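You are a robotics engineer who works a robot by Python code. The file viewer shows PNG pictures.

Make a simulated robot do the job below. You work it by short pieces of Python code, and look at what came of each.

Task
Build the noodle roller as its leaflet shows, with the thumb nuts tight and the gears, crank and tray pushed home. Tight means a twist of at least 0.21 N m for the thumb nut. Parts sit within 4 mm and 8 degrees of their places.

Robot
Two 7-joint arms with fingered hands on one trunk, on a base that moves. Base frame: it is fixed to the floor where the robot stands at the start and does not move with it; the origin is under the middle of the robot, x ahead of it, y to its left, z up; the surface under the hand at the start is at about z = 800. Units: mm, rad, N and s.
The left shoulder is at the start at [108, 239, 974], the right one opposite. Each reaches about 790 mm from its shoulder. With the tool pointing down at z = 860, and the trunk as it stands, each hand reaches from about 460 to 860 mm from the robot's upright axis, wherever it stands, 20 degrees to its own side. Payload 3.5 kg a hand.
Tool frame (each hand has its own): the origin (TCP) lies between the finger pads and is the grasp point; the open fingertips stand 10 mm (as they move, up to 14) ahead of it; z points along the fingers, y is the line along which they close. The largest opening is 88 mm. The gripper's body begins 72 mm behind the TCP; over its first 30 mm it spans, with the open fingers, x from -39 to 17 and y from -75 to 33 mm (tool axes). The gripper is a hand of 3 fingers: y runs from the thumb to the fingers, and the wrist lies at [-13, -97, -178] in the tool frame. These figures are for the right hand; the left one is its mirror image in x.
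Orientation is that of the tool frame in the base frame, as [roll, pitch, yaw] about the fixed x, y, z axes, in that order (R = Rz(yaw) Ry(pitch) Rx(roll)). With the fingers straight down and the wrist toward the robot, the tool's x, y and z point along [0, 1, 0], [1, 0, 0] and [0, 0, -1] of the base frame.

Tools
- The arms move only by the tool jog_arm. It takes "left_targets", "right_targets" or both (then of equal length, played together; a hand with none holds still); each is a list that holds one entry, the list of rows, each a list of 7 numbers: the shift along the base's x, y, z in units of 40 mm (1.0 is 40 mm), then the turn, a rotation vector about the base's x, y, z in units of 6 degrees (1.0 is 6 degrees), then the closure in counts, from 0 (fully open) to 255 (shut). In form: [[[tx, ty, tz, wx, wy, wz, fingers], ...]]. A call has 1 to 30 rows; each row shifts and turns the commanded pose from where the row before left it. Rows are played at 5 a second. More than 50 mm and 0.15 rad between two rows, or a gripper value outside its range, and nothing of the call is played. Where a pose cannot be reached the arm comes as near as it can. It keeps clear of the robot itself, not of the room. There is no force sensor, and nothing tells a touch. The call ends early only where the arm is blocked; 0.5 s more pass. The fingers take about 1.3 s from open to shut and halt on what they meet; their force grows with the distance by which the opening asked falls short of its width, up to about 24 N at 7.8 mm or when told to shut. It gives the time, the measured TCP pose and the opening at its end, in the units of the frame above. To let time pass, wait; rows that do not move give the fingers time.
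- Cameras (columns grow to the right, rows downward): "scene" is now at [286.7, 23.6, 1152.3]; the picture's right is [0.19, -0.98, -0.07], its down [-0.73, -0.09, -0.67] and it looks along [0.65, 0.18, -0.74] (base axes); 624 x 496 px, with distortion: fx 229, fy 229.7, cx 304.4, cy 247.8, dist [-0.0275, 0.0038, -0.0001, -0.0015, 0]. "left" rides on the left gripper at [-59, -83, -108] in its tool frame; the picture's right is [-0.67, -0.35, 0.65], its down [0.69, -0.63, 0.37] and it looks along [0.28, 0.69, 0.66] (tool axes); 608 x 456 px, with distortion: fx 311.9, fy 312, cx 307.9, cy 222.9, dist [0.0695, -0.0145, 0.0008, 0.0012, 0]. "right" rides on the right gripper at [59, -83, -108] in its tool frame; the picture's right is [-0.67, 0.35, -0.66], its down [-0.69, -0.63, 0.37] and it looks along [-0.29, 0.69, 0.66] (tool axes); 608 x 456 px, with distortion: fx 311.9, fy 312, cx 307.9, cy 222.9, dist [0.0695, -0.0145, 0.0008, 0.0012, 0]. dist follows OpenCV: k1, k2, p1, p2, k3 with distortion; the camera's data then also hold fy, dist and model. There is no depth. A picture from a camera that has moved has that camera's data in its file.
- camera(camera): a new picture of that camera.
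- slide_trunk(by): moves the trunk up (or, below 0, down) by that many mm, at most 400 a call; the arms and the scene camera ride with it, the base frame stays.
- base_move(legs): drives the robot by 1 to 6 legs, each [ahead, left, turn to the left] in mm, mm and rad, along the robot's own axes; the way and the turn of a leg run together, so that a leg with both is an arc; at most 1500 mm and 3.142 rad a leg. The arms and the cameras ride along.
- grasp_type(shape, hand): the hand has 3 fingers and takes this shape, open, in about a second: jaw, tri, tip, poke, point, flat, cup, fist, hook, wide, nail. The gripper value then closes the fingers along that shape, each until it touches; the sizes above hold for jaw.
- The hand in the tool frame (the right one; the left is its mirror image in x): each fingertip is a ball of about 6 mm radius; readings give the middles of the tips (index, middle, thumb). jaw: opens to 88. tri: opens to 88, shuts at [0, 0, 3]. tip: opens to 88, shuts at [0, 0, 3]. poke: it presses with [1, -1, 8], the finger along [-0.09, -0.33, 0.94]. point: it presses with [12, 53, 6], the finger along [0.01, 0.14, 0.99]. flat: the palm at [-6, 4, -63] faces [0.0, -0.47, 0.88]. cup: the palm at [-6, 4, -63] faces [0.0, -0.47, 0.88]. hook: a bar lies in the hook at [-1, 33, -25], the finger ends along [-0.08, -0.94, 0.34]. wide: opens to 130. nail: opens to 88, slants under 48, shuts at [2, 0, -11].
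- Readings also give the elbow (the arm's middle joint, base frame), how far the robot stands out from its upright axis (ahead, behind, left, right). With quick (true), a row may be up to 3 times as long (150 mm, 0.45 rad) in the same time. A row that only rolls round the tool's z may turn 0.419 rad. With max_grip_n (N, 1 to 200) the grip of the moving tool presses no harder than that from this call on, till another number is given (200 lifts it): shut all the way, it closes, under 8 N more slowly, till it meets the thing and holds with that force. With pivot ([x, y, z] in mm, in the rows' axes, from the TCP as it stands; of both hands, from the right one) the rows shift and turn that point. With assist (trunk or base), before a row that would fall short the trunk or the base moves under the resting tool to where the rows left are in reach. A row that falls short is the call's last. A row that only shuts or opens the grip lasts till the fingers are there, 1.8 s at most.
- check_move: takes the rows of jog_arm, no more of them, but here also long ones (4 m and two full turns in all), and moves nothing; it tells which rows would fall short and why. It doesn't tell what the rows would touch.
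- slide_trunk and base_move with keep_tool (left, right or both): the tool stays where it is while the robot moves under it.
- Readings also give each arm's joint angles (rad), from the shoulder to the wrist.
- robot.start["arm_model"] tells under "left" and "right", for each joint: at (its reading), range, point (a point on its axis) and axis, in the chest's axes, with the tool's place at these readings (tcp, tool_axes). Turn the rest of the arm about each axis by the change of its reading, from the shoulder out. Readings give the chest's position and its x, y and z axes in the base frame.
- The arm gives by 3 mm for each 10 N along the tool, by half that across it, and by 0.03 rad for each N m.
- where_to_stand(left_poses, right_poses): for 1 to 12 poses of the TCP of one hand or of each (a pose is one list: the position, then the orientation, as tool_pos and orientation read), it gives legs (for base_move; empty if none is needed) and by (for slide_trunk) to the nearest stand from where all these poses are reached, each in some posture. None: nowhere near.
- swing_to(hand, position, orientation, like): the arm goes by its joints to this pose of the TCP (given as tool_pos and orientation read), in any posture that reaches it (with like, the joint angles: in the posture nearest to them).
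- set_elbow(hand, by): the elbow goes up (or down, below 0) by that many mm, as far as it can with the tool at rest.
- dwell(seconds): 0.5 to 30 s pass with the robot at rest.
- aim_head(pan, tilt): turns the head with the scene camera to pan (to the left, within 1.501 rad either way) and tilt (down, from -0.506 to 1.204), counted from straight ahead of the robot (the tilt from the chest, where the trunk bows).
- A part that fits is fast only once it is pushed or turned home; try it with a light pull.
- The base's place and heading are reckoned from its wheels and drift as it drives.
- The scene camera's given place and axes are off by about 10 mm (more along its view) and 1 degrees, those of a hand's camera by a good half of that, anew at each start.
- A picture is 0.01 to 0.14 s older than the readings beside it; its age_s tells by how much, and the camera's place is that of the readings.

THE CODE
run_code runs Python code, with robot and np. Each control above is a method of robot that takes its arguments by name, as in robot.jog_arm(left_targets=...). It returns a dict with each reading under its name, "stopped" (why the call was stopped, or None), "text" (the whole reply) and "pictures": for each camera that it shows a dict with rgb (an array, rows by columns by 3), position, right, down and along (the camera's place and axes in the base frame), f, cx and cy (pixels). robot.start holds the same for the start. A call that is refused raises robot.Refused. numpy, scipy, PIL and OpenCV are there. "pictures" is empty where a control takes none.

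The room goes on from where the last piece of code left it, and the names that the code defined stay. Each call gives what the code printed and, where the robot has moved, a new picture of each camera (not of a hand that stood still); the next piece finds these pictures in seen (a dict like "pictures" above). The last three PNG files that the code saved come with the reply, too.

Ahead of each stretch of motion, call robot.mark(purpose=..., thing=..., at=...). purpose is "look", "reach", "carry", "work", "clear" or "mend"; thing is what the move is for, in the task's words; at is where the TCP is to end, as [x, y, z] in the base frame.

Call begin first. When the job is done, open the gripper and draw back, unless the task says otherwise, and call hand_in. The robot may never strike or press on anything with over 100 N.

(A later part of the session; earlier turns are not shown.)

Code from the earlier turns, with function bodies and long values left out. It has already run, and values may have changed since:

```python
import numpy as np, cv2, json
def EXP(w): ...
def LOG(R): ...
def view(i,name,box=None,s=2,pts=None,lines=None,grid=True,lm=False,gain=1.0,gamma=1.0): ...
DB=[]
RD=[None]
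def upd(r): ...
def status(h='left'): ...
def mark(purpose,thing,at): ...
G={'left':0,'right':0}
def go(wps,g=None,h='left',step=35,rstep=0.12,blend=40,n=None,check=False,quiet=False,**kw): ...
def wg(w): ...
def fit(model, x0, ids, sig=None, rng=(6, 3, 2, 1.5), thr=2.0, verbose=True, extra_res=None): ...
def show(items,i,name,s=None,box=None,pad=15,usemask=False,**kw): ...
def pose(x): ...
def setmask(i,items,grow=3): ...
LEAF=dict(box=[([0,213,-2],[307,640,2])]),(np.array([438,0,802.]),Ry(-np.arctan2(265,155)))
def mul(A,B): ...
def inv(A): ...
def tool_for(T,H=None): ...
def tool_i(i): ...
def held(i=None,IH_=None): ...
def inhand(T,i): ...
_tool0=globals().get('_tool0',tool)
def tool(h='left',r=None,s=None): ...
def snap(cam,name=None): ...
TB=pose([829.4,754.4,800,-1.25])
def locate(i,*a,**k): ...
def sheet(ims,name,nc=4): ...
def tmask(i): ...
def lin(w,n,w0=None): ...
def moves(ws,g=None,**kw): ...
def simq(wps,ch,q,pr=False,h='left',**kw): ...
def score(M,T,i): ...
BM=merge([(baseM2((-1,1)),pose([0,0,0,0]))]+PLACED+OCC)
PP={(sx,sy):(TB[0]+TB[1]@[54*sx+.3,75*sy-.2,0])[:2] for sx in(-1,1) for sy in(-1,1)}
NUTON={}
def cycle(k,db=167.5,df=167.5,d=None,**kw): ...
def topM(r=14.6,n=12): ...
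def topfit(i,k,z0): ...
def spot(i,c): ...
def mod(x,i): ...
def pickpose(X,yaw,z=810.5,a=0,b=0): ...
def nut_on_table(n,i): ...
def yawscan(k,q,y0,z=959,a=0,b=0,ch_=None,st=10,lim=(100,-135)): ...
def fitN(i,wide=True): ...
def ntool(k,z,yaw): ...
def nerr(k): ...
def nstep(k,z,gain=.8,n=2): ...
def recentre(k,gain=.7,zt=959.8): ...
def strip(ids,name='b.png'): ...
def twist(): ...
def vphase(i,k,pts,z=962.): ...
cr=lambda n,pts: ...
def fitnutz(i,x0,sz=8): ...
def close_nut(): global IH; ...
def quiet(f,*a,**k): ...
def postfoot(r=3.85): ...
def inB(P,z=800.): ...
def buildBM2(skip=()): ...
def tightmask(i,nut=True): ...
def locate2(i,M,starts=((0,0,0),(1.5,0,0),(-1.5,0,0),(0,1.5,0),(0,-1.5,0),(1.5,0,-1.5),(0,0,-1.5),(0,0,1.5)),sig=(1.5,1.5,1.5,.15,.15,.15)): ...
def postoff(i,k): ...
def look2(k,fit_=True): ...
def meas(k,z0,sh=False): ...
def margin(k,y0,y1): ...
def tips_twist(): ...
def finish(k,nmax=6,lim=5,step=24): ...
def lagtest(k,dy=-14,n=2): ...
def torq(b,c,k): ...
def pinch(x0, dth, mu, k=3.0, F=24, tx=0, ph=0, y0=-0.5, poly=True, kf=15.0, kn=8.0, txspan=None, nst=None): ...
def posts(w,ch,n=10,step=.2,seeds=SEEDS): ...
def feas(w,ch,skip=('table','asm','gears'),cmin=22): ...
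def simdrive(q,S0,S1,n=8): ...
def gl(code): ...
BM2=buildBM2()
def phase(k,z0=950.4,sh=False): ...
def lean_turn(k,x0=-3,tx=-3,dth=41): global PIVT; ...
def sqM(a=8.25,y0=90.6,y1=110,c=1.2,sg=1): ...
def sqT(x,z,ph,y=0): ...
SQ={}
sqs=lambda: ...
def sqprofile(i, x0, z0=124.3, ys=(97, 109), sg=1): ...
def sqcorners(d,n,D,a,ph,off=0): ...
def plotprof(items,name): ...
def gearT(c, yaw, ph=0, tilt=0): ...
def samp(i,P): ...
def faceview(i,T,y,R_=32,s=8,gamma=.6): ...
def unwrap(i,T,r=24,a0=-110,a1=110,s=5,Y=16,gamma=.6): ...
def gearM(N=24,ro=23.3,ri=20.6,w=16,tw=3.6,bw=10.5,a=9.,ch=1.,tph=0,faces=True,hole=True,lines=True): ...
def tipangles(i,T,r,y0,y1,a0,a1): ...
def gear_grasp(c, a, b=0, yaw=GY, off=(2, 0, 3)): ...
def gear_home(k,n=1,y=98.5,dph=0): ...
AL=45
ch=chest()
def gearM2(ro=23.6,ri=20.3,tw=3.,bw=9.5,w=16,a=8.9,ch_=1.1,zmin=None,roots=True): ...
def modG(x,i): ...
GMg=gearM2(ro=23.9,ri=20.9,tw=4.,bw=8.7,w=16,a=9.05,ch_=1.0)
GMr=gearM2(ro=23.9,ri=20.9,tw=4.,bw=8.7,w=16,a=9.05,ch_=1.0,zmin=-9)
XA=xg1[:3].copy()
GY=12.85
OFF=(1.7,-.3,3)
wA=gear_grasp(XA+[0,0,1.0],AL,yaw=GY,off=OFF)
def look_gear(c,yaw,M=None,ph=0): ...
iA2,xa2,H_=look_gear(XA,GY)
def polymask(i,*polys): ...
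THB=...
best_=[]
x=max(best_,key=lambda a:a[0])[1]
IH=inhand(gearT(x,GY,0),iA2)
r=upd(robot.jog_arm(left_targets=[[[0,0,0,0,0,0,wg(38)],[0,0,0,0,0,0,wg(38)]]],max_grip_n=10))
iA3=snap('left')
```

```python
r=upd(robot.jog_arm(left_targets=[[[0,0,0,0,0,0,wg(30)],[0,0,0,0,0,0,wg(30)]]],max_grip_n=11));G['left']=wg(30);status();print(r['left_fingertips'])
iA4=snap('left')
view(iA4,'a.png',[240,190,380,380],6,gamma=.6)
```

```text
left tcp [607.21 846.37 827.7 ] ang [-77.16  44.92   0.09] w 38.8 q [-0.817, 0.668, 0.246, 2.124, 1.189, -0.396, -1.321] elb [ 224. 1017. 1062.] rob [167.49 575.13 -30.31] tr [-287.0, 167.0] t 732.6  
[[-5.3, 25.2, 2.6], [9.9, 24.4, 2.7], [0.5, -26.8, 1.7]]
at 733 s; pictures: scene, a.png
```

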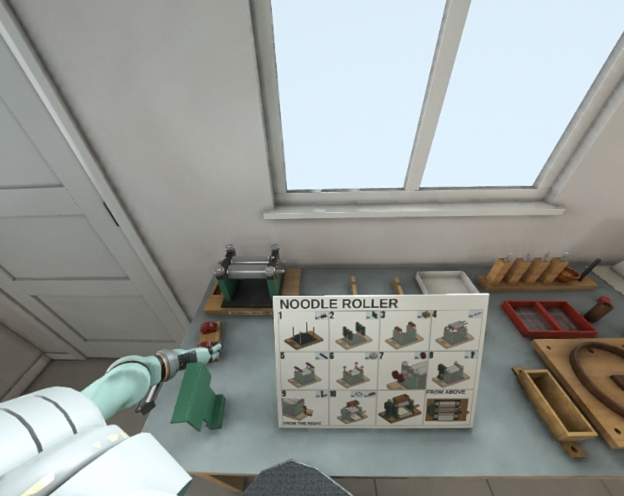

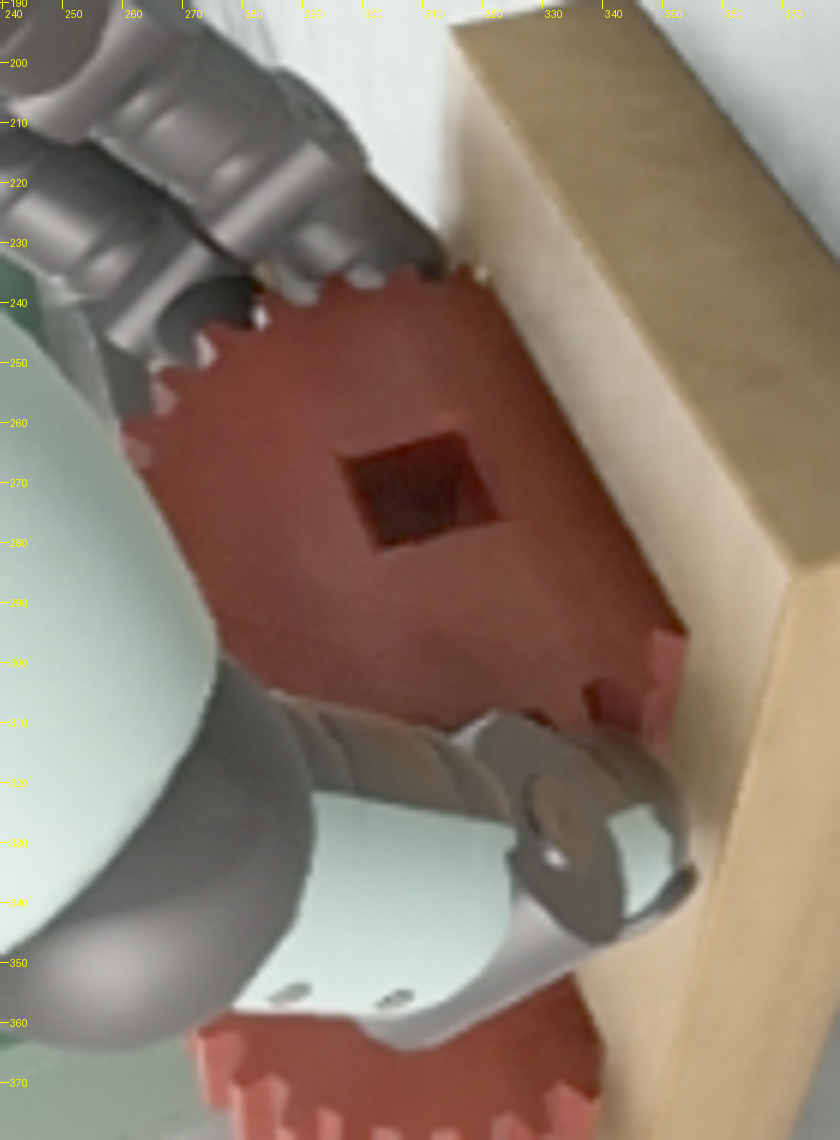

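```python
def fitG(i,mask=None,sig=(1.5,1.5,1.5,4,4,4),starts=((0,0,0),(.8,0,0),(-.8,0,0),(0,0,.8),(0,0,-.8),(0,1,0),(0,-1,0)),M=None,rng=(3,2,1.5,1.2)):
    global IH
    M=M or GMg;ms=DB[i].get('mask');polymask(i,*(mask or [THC]));T0=held(i);res=[]
    for d in starts:
        x=fit(lambda x,k:(M,mul(T0,pose(x))),np.r_[d,0,0,0],[i],sig=np.array(sig)*3,rng=rng,verbose=False,extra_res=lambda x:x/np.array(sig));res.append((score(M,mul(T0,pose(x)),i),x))
    s,x=max(res,key=lambda a:a[0]);IH=mul(IH,pose(x));print('score',[round(float(a[0]),2) for a in res],'dx',x,'IH',IH[0],IH[1][:,1])
    if ms is not None: DB[i]['mask']=ms
THC=[(0,185),(60,160),(190,142),(205,165),(200,205),(235,229),(255,254),(268,272),(277,292),(279,299),(288,304),(314,310),(322,307),(334,308),(348,313),(357,325),(358,345),(330,360),(305,368),(280,362),(250,368),(140,305),(0,456)]
fitG(iA4,M=GMr)
p,R=tool();qa=np.array(RD[0]['left_joint angles'])
hv=tool_for(gear_home('R',y=128))
def mid(Ra,Rb,f): return EXP(f*LOG(Rb@Ra.T))@Ra
pathM=[(p+[0,0,40],R),(np.array([690,895,915.]),mid(R,hv[1],.4)),(np.array([800,915,930.]),mid(R,hv[1],.9)),(hv[0]+[0,14,0],hv[1]),hv]
qq=simq(pathM,ch,qa,pr=True);simq([tool_for(gear_home('R'))],ch,qq)
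```

```text
score [4.38, 4.38, 4.37, 4.38, 3.74, 4.37, 4.04] dx [ 0.28  0.35  0.75  0.75  1.55 -1.06] IH [ 2.19 -0.37  2.39] [ 0.69 -0.01  0.72]
     [607. 847. 839.] [-0.82  0.67  0.27  2.15  1.19 -0.42 -1.3 ] [ 219. 1017. 1067.] {'leaf': 171, 'wall': 346, 'sill': 374, 'table': 24, 'guard': 17, 'rib': 237, 'asm': 133, 'gears': -8}
     [619. 854. 874.] [-0.86  0.74  0.34  2.21  1.2  -0.44 -1.31] [ 228. 1031. 1087.] {'leaf': 174, 'wall': 337, 'sill': 356, 'table': 57, 'guard': 27, 'rib': 244, 'asm': 124, 'gears': 8}
     [639. 866. 886.] [-0.89  0.88  0.33  2.16  1.23 -0.31 -1.53] [ 253. 1049. 1114.] {'leaf': 188, 'wall': 320, 'sill': 344, 'table': 65, 'guard': 45, 'rib': 257, 'asm': 107, 'gears': 16}
     [660. 878. 898.] [-0.94  1.07  0.3   2.1   1.26 -0.11 -1.77] [ 288. 1065. 1155.] {'leaf': 202, 'wall': 303, 'sill': 330, 'table': 74, 'guard': 66, 'rib': 272, 'asm': 90, 'gears': 25}
     [681. 889. 909.] [-1.01  1.28  0.26  2.03  1.17  0.13 -1.89] [ 333. 1070. 1202.] {'leaf': 219, 'wall': 281, 'sill': 318, 'table': 77, 'guard': 89, 'rib': 289, 'asm': 75, 'gears': 28}
     [702. 897. 917.] [-1.01  1.4   0.22  1.94  1.02  0.25 -1.95] [ 361. 1066. 1219.] {'leaf': 238, 'wall': 258, 'sill': 307, 'table': 75, 'guard': 108, 'rib': 306, 'asm': 61, 'gears': 26}
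     [724. 901. 920.] [-0.94  1.47  0.14  1.85  0.89  0.33 -2.03] [ 382. 1061. 1221.] {'leaf': 257, 'wall': 236, 'sill': 295, 'table': 71, 'guard': 128, 'rib': 321, 'asm': 47, 'gears': 22}
     [747. 905. 923.] [-0.84  1.52  0.04  1.75  0.75  0.4  -2.11] [ 402. 1055. 1221.] {'leaf': 280, 'wall': 214, 'sill': 285, 'table': 69, 'guard': 150, 'rib': 339, 'asm': 40, 'gears': 29}
     [769. 909. 926.] [-0.71  1.56 -0.08  1.63  0.6   0.47 -2.19] [ 420. 1048. 1217.] {'leaf': 291, 'wall': 194, 'sill': 270, 'table': 68, 'guard': 175, 'rib': 360, 'asm': 44, 'gears': 43}
     [791. 913. 929.] [-0.55  1.57 -0.21  1.51  0.42  0.54 -2.26] [ 436. 1042. 1210.] {'leaf': 288, 'wall': 172, 'sill': 257, 'table': 70, 'guard': 198, 'rib': 383, 'asm': 52, 'gears': 59}
     [833. 905. 926.] [-0.21  1.54 -0.46  1.32  0.16  0.59 -2.25] [ 464. 1026. 1186.] {'leaf': 279, 'wall': 127, 'sill': 227, 'table': 68, 'guard': 207, 'rib': 404, 'asm': 49, 'gears': 84}
  err 0.0 margin 0.13 j1 {'table': 24, 'guard': 17, 'asm': 30, 'gears': -8} end [-0.04  1.5  -0.56  1.26  0.05  0.57 -2.22] elb [ 480. 1015. 1173.]
  err 0.0 margin 0.79 j7 {'table': 65, 'asm': 1} end [-0.03  1.5  -0.55  1.35  0.08  0.45 -2.19] elb [ 482. 1014. 1173.]
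at 733 s; pictures: none, as the robot has not moved
```

```python
mark('carry','gear',tool_for(gear_home('R'))[0])
r=go(pathM,step=25,rstep=.11,blend=25)
def look_mount(k,name='a.png',box=None,M=None,fitg=True):
    i=snap('left');setmask(i,[(GMg,held(i))],8);locate(i,BM,verbose=True)
    if fitg: fitG(i)
    T=held(i);x=SQ[k];Tq=sqT(x[0],x[1],x[2]);d=mul(inv(gear_home(k)),T);print('gear in base',inB_(T[0]),'rot err (gear axes, deg)',np.degrees(LOG(d[1])).round(1))
    show([(GMg,T),(BM,TB)]+sqs(),i,name,s=4,box=box or [200,130,450,400],gamma=.7);return i
def inB_(X): return (TB[1].T@(X-TB[0])+[0,0,800]).round(2)
iM=look_mount('R')
```

```text
left tcp [854.36 884.7  924.  ] ang [132.55  -6.3   94.74] w 37.4 q [-0.072, 1.508, -0.52, 1.276, 0.03, 0.564, -2.204] elb [ 482. 1017. 1173.] rob [167.49 575.13 -30.31] tr [-287.0, 167.0] t 738.7  
fit [-0.33 -1.75 -0.01 -0.06  0.02  0.02] n [609] med 0.20 sd [0.15 0.12 0.11 0.03 0.04 0.04]
score [5.08, 5.07, 5.08, 5.08, 5.08, 5.08, 5.08] dx [-0.09 -0.39  0.01 -0.27  0.21 -3.72] IH [ 1.92 -0.45  2.1 ] [ 0.65 -0.01  0.76]
gear in base [ 22.77 128.54 922.17] rot err (gear axes, deg) [-3.3  0.  -0.4]
at 739 s; pictures: scene, left, a.png
```

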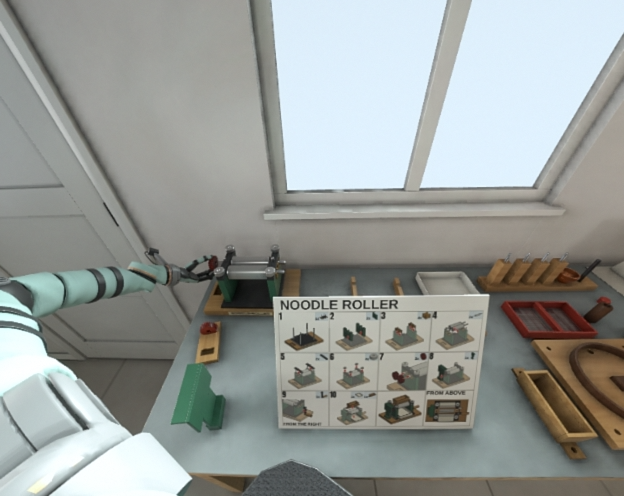

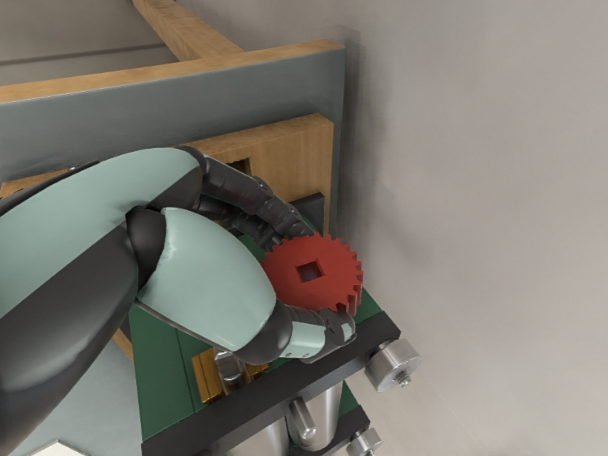

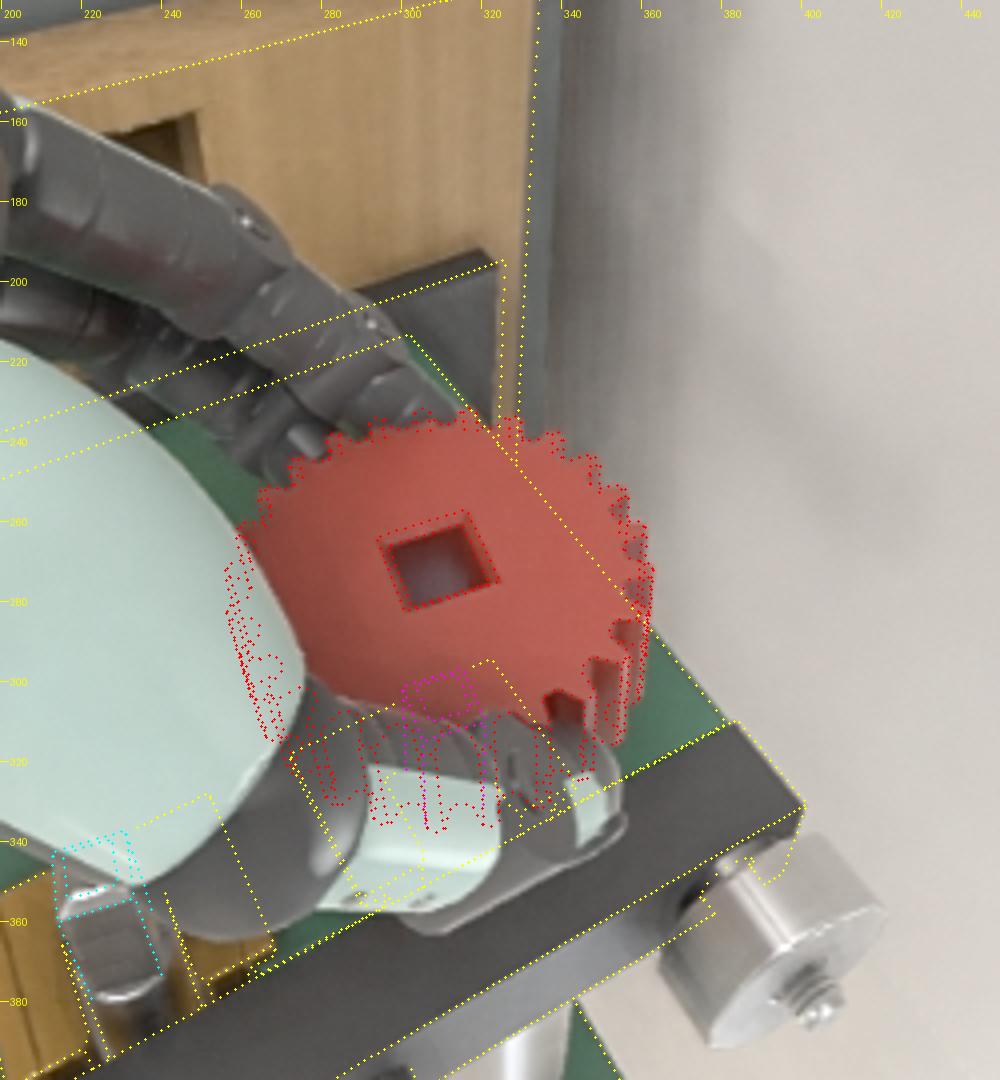

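```python
w=tool_for(gear_home('R',y=122.5));p,R=tool();print(w[0]-p)
moves(lin((p+(w[0]-p)*[.85,1,.9],w[1]),3))
iM2=look_mount('R')
j=snap('scene');setmask(j,[LEAF,(GMg,held(iM2))]);locate(j,BM,sig=(1.5,1.5,1.5,.1,.1,.1))
show([(GMg,held(iM2)),(BM,TB)],j,'b.png',s=10,box=[185,235,265,300],gamma=.7)
```

```text
[-0.93 -6.03  2.14]
fit [-0.44 -0.7  -1.83 -0.03 -0.01  0.1 ] n [370] med 0.27 sd [0.17 0.18 0.13 0.05 0.04 0.04]
score [4.55, 4.54, 4.54, 4.54, 4.55, 4.55, 4.55] dx [-0.06 -0.07  0.01  0.01  0.08 -0.16] IH [ 1.89 -0.5   2.03] [ 0.64 -0.01  0.76]
gear in base [ 21.89 122.61 926.8 ] rot err (gear axes, deg) [-0.3 -0.1  0.3]
fit [-0.27 -0.24  0.33  0.02 -0.01  0.02] n [265] med 0.33 sd [0.72 0.73 0.92 0.05 0.05 0.07]
at 740 s; pictures: scene, left, a.png, b.png
```

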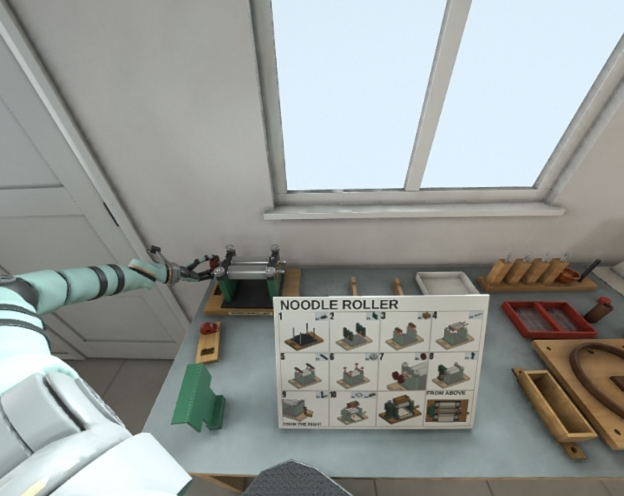

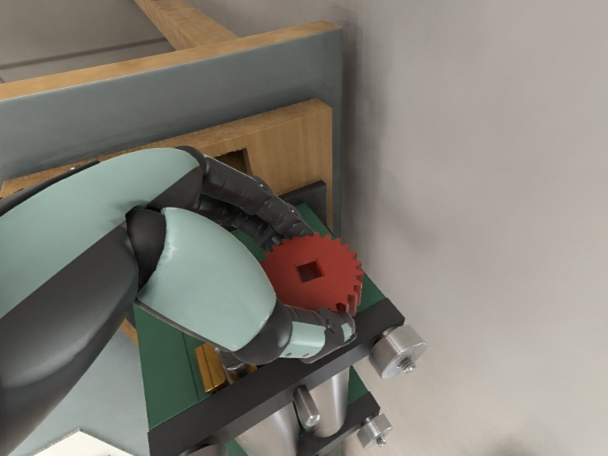

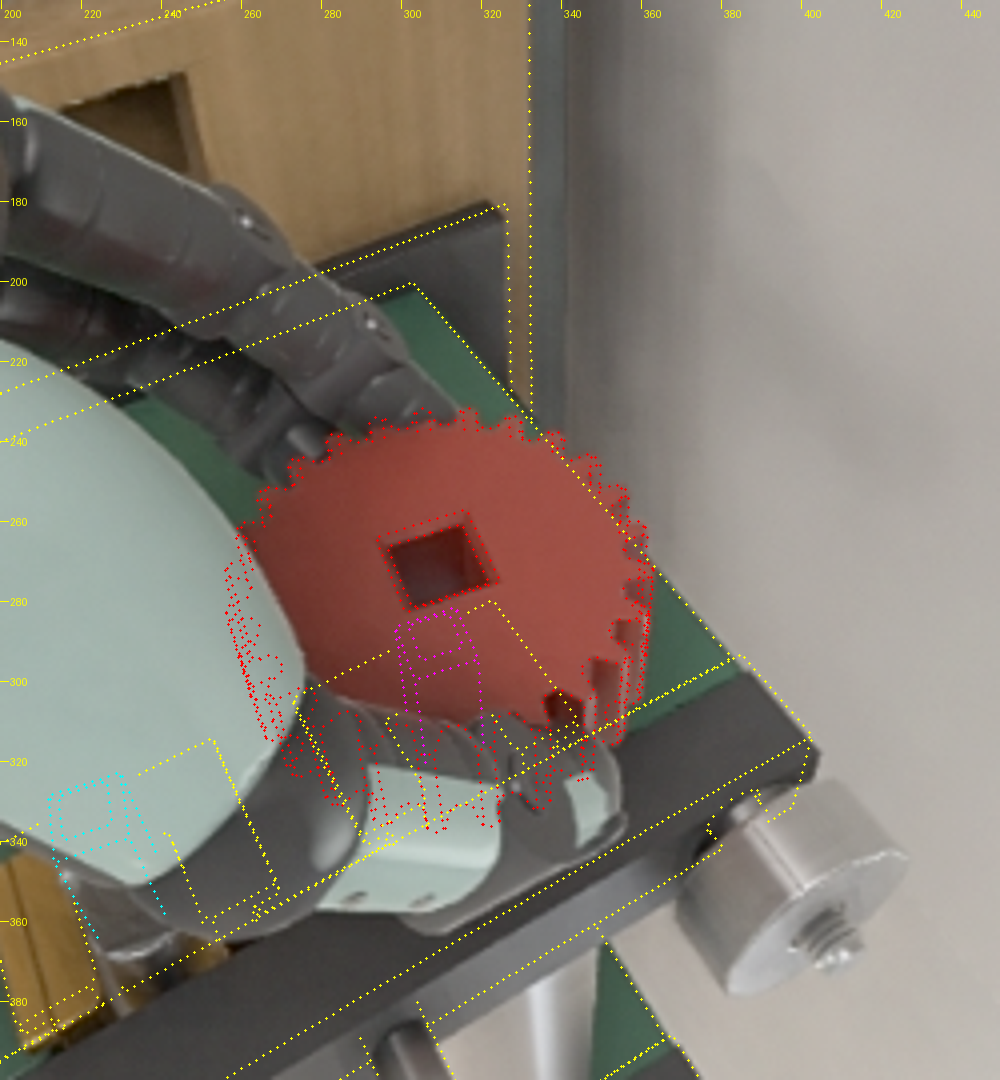

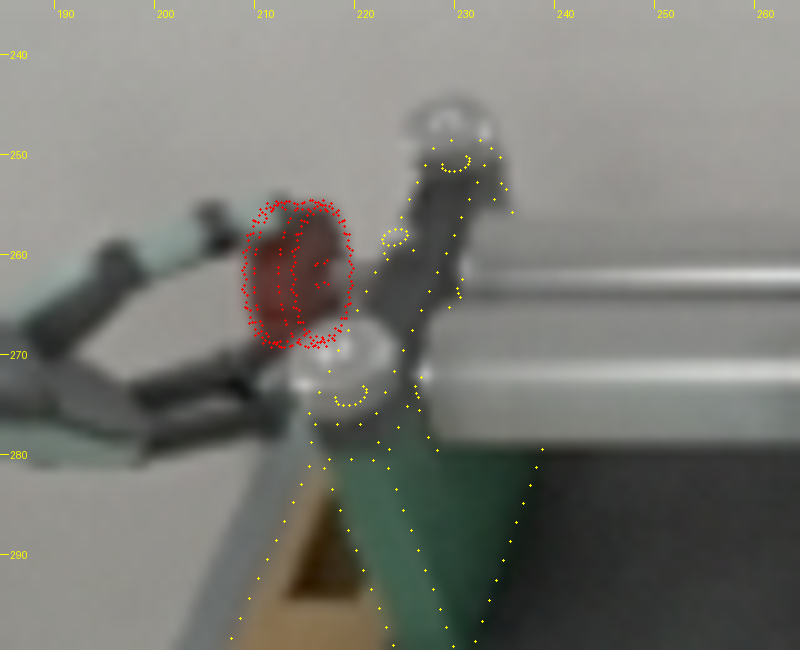

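```python
print(_tool0()[0],DB[iM]['d'],DB[iM2]['d'])
buildBM2()
for i in (iM,iM2):
    setmask(i,[(GMg,held(i))],6);locate2(i,BM2);print(inB_(held(i)[0]))
sheet([show([(BM2,TB)],i,None,s=3,box=[130,100,450,456],gamma=.7,usemask=True) for i in (iM,iM2)],'a.png',2)
```

```text
[854.27 877.97 925.7 ] [-0.33 -1.75 -0.01 -0.    0.    0.  ] [-0.44 -0.7  -1.83 -0.   -0.    0.  ]
locate2 [(5.04, [-0.13, -2.05, -0.05, -0.11, -0.02, 0.02]), (5.04, [-0.15, -2.01, -0.02, -0.11, -0.02, 0.02]), (5.04, [-0.1, -2.07, -0.11, -0.1, -0.02, 0.01])]
[ 22.87 128.79 922.22]
locate2 [(4.6, [-1.76, -2.42, -0.21, -0.1, 0.05, 0.13]), (4.6, [-1.76, -2.4, -0.2, -0.1, 0.04, 0.13]), (4.59, [-1.77, -2.38, -0.21, -0.1, 0.05, 0.13])]
[ 21.88 122.73 924.3 ]
at 740 s; pictures: a.png
```

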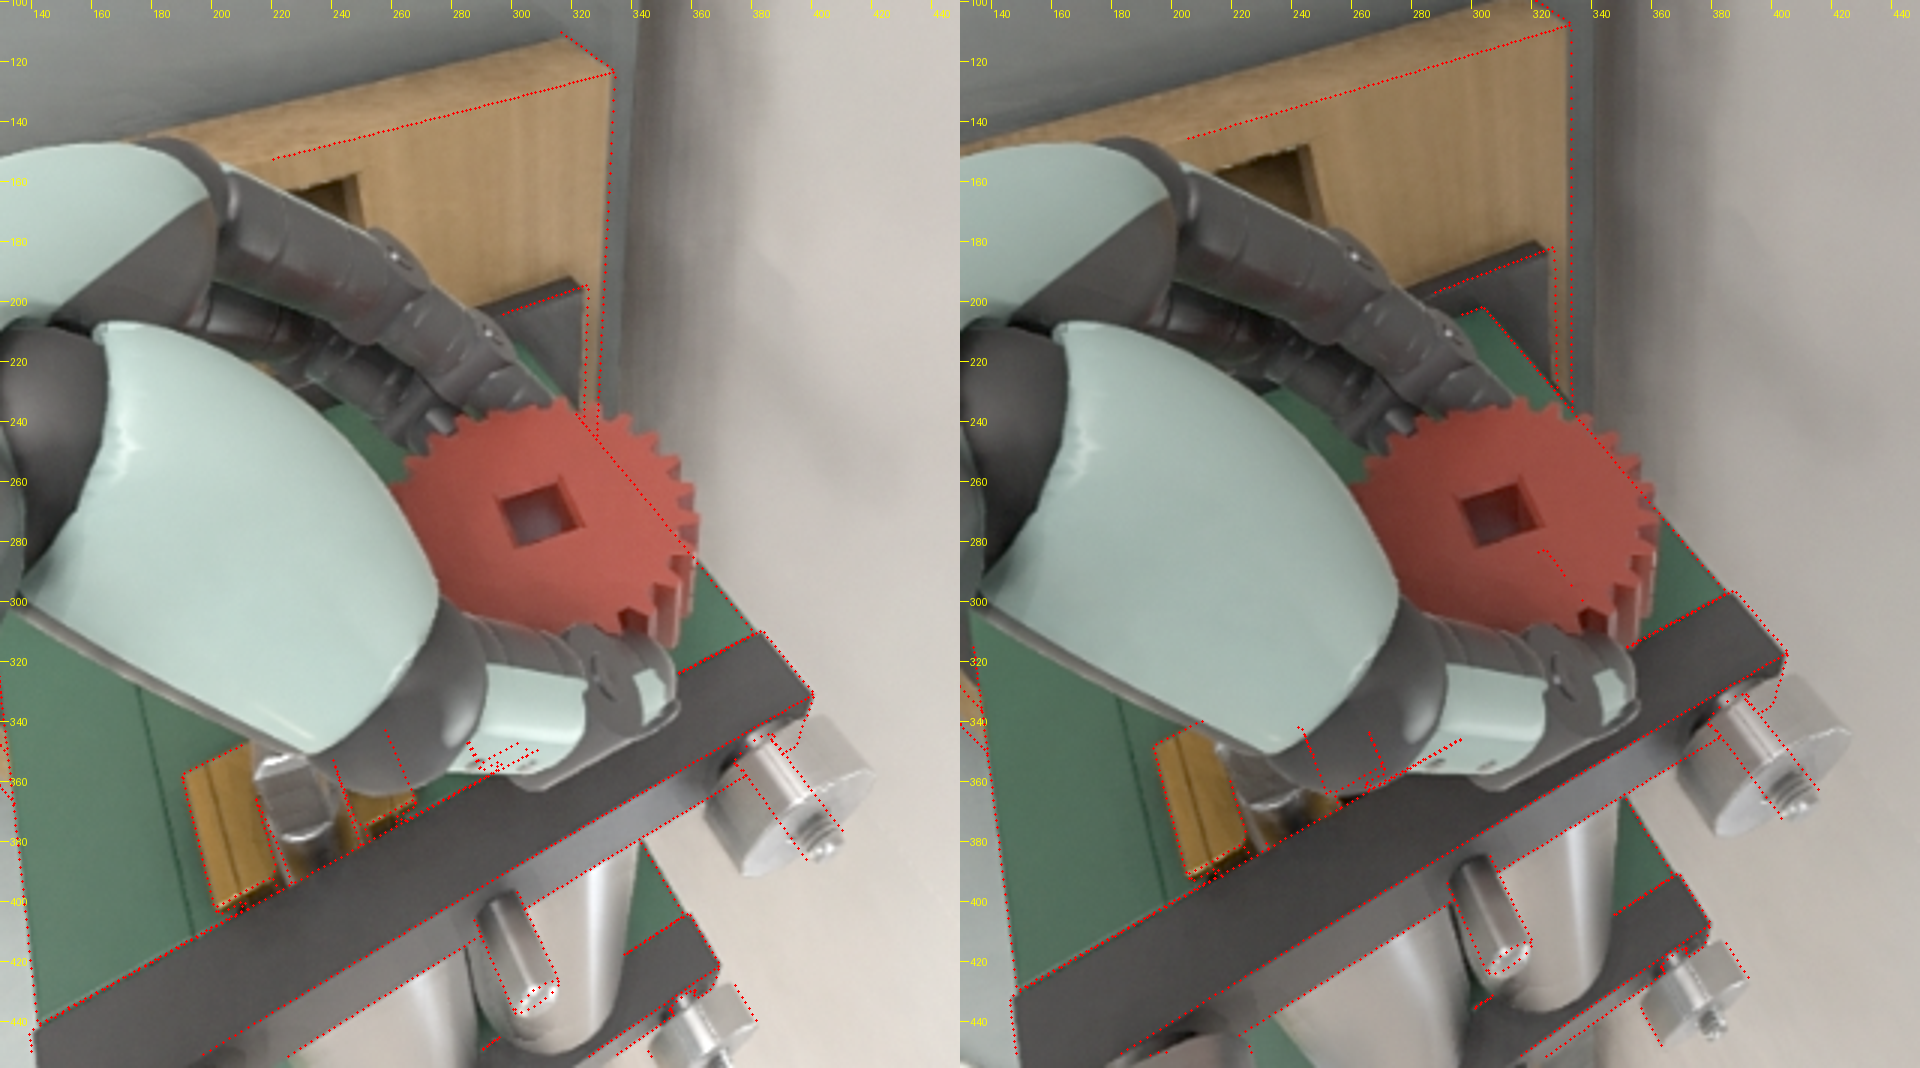

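```python
print(NUTON,list(PP))
for k in PP:
    if k not in NUTON:
        NUTON.add(k) if isinstance(NUTON,set) else NUTON.append(k) if isinstance(NUTON,list) else NUTON.__setitem__(k,1)
BM2=buildBM2()
def look_mount(k,name='a.png',box=None,fitg=True,extra_=[]):
    i=snap('left');setmask(i,[(GMg,held(i))]+extra_,6);locate2(i,BM2)
    if fitg: fitG(i)
    T=held(i);d=mul(inv(gear_home(k)),T);print('gear in base',inB_(T[0]),'rot err (gear axes, deg)',np.degrees(LOG(d[1])).round(1),'tcp in base',inB_(tool_i(i)[0]),'raw',_tool0()[0])
    show([(GMg,T),(BM2,TB)]+sqs(),i,name,s=4,box=box or [200,150,430,400],gamma=.7);return i
mark('work','gear',tool_for(gear_home('R'))[0])
w=tool_for(gear_home('R',y=109));moves(lin(w,5))
iM3=look_mount('R')
```

```text
{(-1, -1): 16, (1, -1): 16, (-1, 1): 16, (1, 1): 16} [(-1, -1), (-1, 1), (1, -1), (1, 1)]
locate2 [(4.72, [-0.82, -3.7, 0.39, -0.13, 0.11, 0.08]), (3.01, [0.77, -1.3, -1.69, -0.16, 0.08, -0.07]), (3.01, [0.43, -1.65, -1.47, -0.22, 0.15, -0.04])]
score [4.73, 4.73, 4.74, 4.73, 4.73, 4.73, 4.73] dx [ 0.43 -0.14  0.09 -0.14  0.33  0.25] IH [ 1.86 -0.07  1.88] [ 0.65 -0.01  0.76]
gear in base [ 21.93 109.   923.97] rot err (gear axes, deg) [ 0.5  0.1 -0.3] tcp in base [ 22.16 111.63 923.96] raw [853.56 864.84 925.3 ]
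at 741 s; pictures: scene, left, a.png
```

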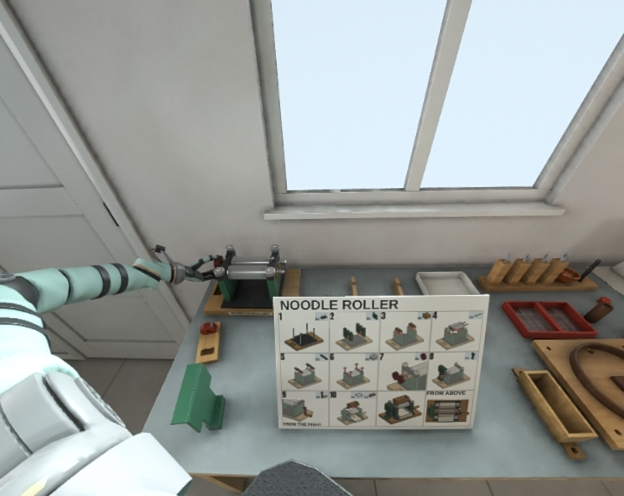

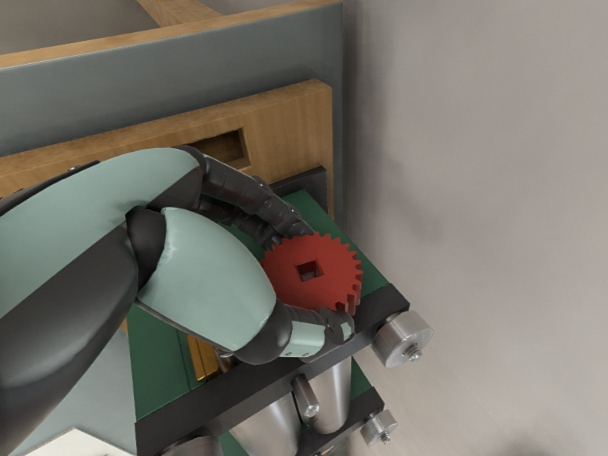

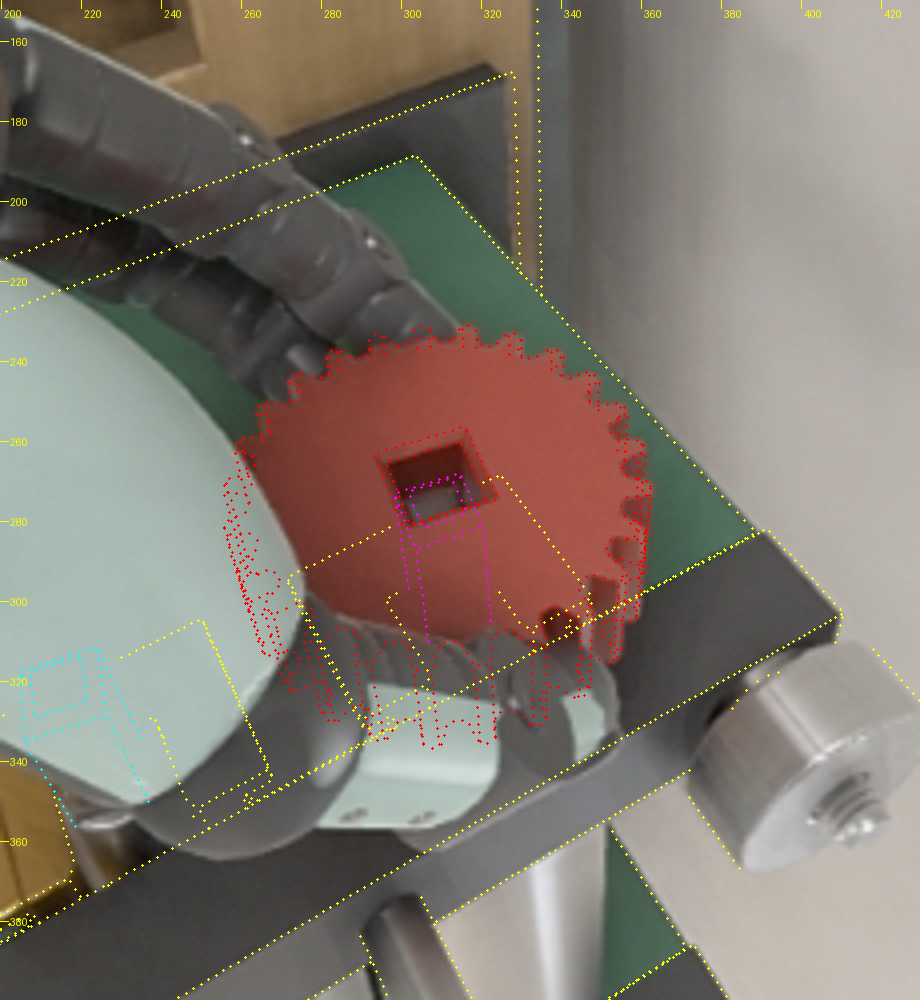

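```python
Pm=np.vstack(BM['E']);sel=Pm[(Pm[:,1]>86)&(Pm[:,1]<95)&(Pm[:,2]>60)];print(sel.min(0),sel.max(0))
w=tool_for(gear_home('R',y=98.5,dph=6));tp=np.array(RD[0]['left_fingertips']);print([inB_(w[0]+w[1]@t) for t in tp])
moves(lin(w,4),g=wg(28),max_grip_n=22)
iM4=look_mount('R');print(RD[0]['left_width'],RD[0]['left_fingertips'])
```

```text
[-38.79  88.46 108.  ] [ 38.79  88.46 130.96]
[array([ 28.42, 102.14, 900.34]), array([ 17.9 ,  92.92, 899.37]), array([ 22.19,  98.95, 949.86])]
locate2 [(4.92, [-0.48, -3.17, 0.99, -0.08, 0.1, 0.06]), (3.46, [0.28, -0.09, 0.24, 0.45, -0.08, 0.08]), (3.19, [0.62, -1.18, -0.68, -0.3, 0.05, -0.09])]
score [4.87, 4.86, 4.87, 4.87, 4.87, 4.87, 4.86] dx [ 0.15  0.1   0.45 -0.12  0.71  0.13] IH [2.27 0.1  1.66] [ 0.65 -0.01  0.76]
gear in base [ 21.81  99.4  924.26] rot err (gear axes, deg) [-0.  -5.1 -0.1] tcp in base [ 22.45 102.14 924.4 ] raw [853.   855.86 925.2 ]
33.4 [[-4.6, 24.2, 3.4], [9.9, 24.7, 2.9], [0.5, -24.8, 2.7]]
at 742 s; pictures: scene, left, a.png
```

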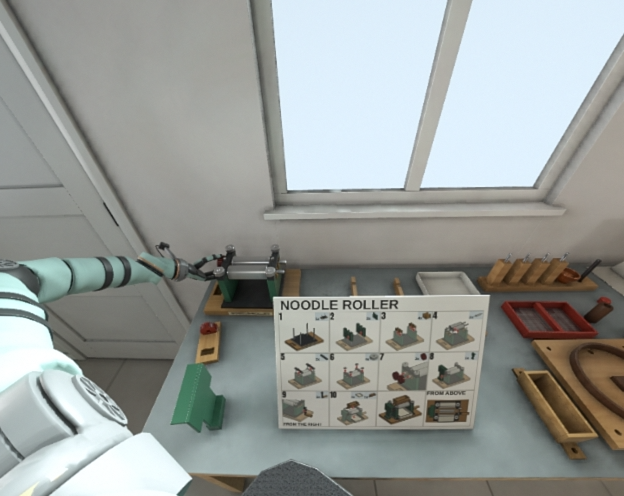

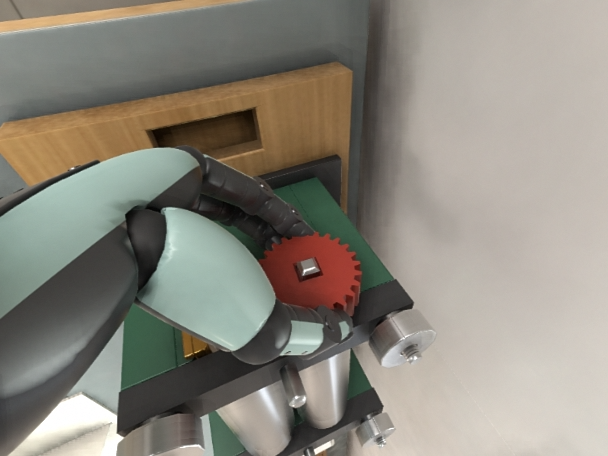

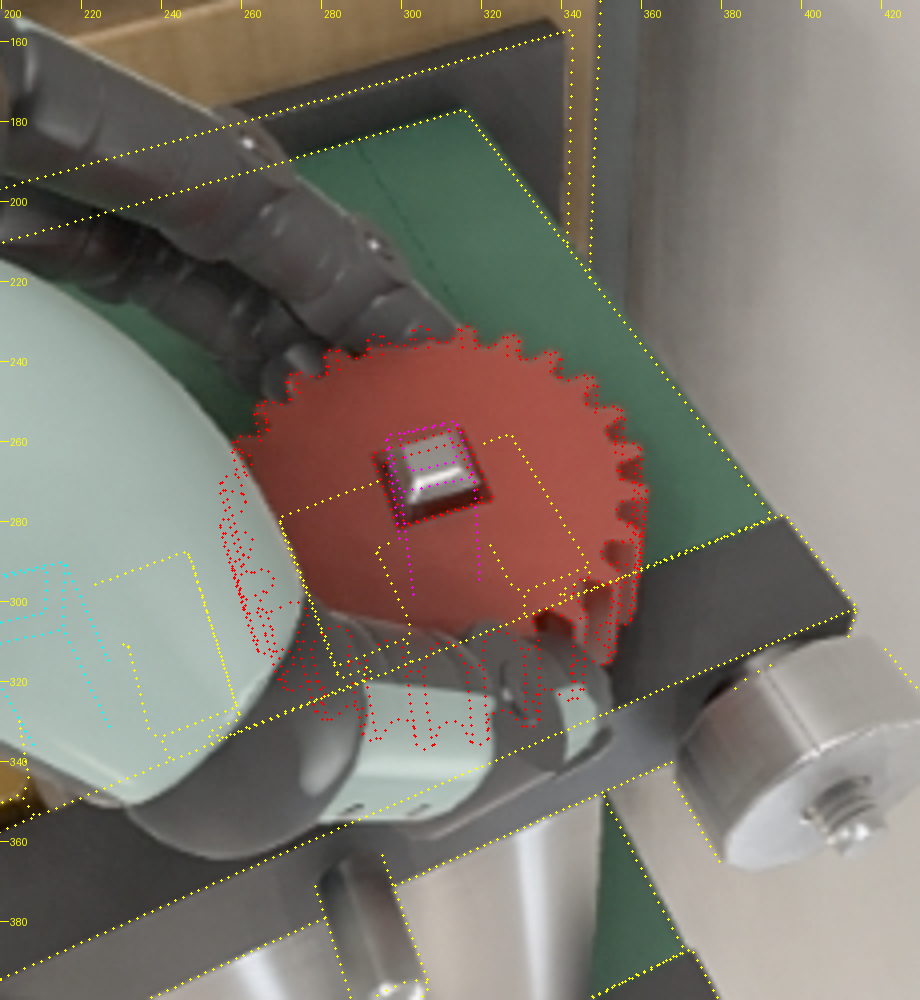

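```python
ey=TB[1][:,1]
p,R=tool();moves(lin((p-5*ey,R),3))
iM5=look_mount('R');print(RD[0]['left_width'],RD[0]['left_fingertips'])
sheet([view(k,None,[280,240,340,300],10,gamma=.7) for k in (iM4,iM5)],'b.png',2)
```

```text
locate2 [(4.97, [-0.74, -3.0, 0.08, -0.07, 0.13, 0.03]), (4.08, [-0.7, -1.74, 0.36, 0.08, 0.02, -0.07]), (3.47, [0.35, 0.62, -0.8, 0.54, -0.11, 0.1])]
score [4.77, 4.77, 4.77, 4.77, 4.77, 4.77, 4.77] dx [-0.12 -0.08 -0.11 -0.05 -0.14  0.08] IH [ 2.14 -0.02  1.67] [ 0.65 -0.    0.76]
gear in base [ 21.67  97.64 924.17] rot err (gear axes, deg) [ 0.  -5.1 -0.3] tcp in base [ 22.21 100.3  924.2 ] raw [853.41 853.43 926.  ]
33.7 [[-4.6, 24.2, 3.4], [9.0, 24.9, 3.0], [0.5, -24.8, 2.7]]
at 743 s; pictures: scene, left, a.png, b.png
```

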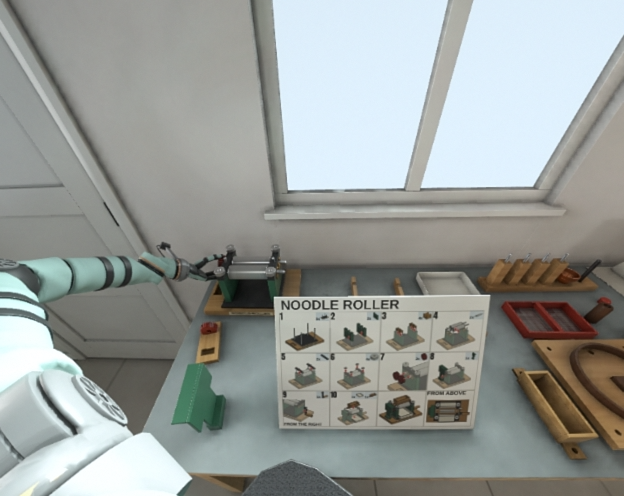

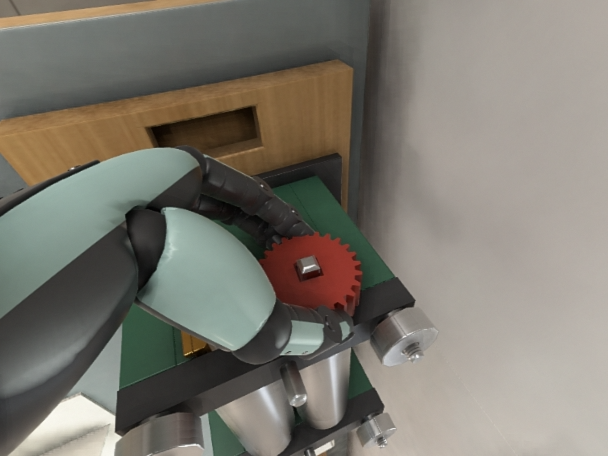

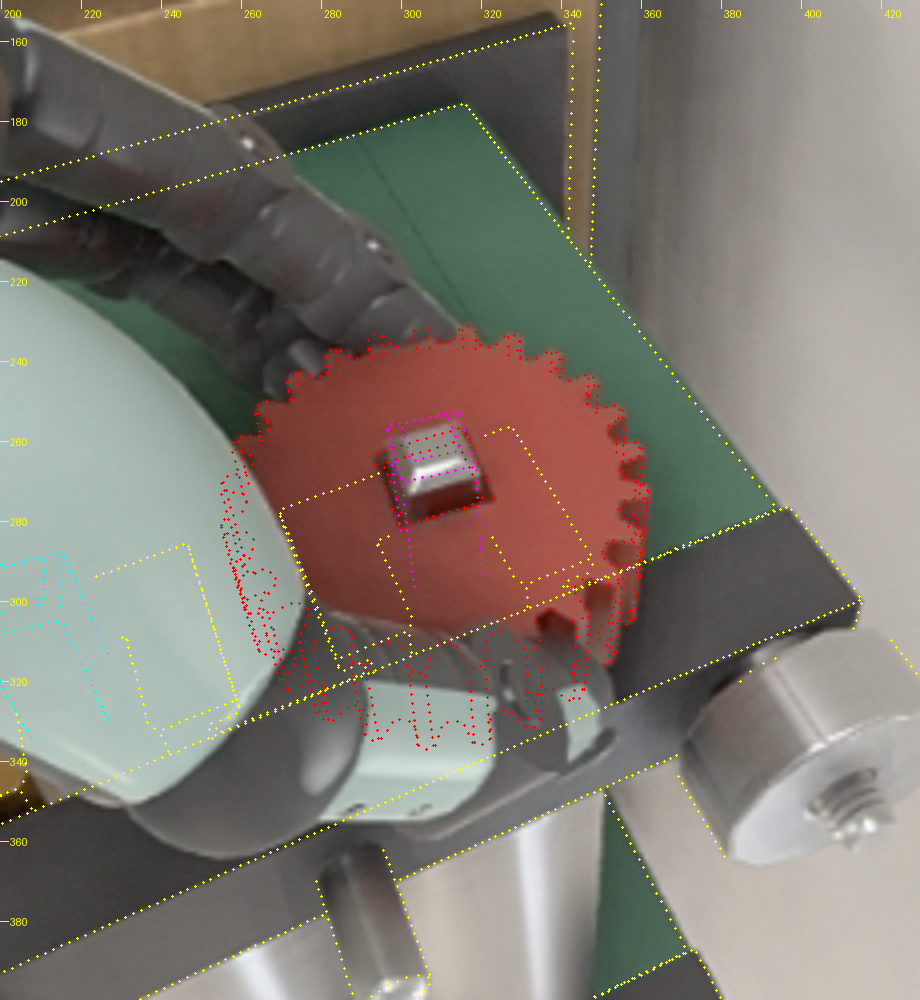

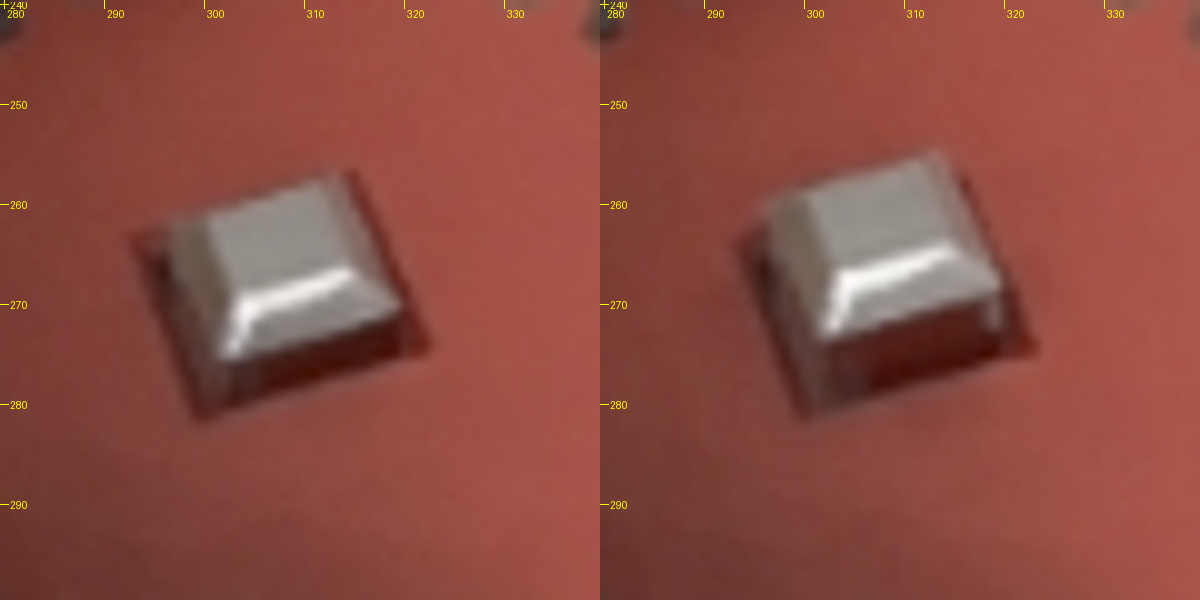

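```python
p,R=tool();moves(lin((p-4*ey,R),2))
iM6=look_mount('R');print(RD[0]['left_width'],RD[0]['left_fingertips'])
sheet([view(k,None,[280,240,340,300],10,gamma=.7) for k in (iM5,iM6)],'b.png',2)
```

```text
locate2 [(5.0, [-0.87, -2.11, -0.17, -0.15, 0.08, 0.09]), (5.0, [-0.86, -2.09, -0.19, -0.15, 0.09, 0.1]), (5.0, [-0.87, -2.09, -0.19, -0.15, 0.09, 0.1])]
score [4.81, 4.81, 4.81, 4.81, 4.81, 4.81, 4.81] dx [ 0.02 -0.59 -0.35 -0.55  0.92  0.48] IH [ 1.48 -0.02  1.45] [0.66 0.01 0.75]
gear in base [ 21.47  97.02 923.98] rot err (gear axes, deg) [ 0.5 -4.1 -1.2] tcp in base [ 21.65  99.08 924.01] raw [853.54 852.07 925.2 ]
34.3 [[-6.9, 23.2, 3.9], [7.4, 25.2, 2.2], [0.2, -25.2, 2.4]]
at 744 s; pictures: scene, left, a.png, b.png
```

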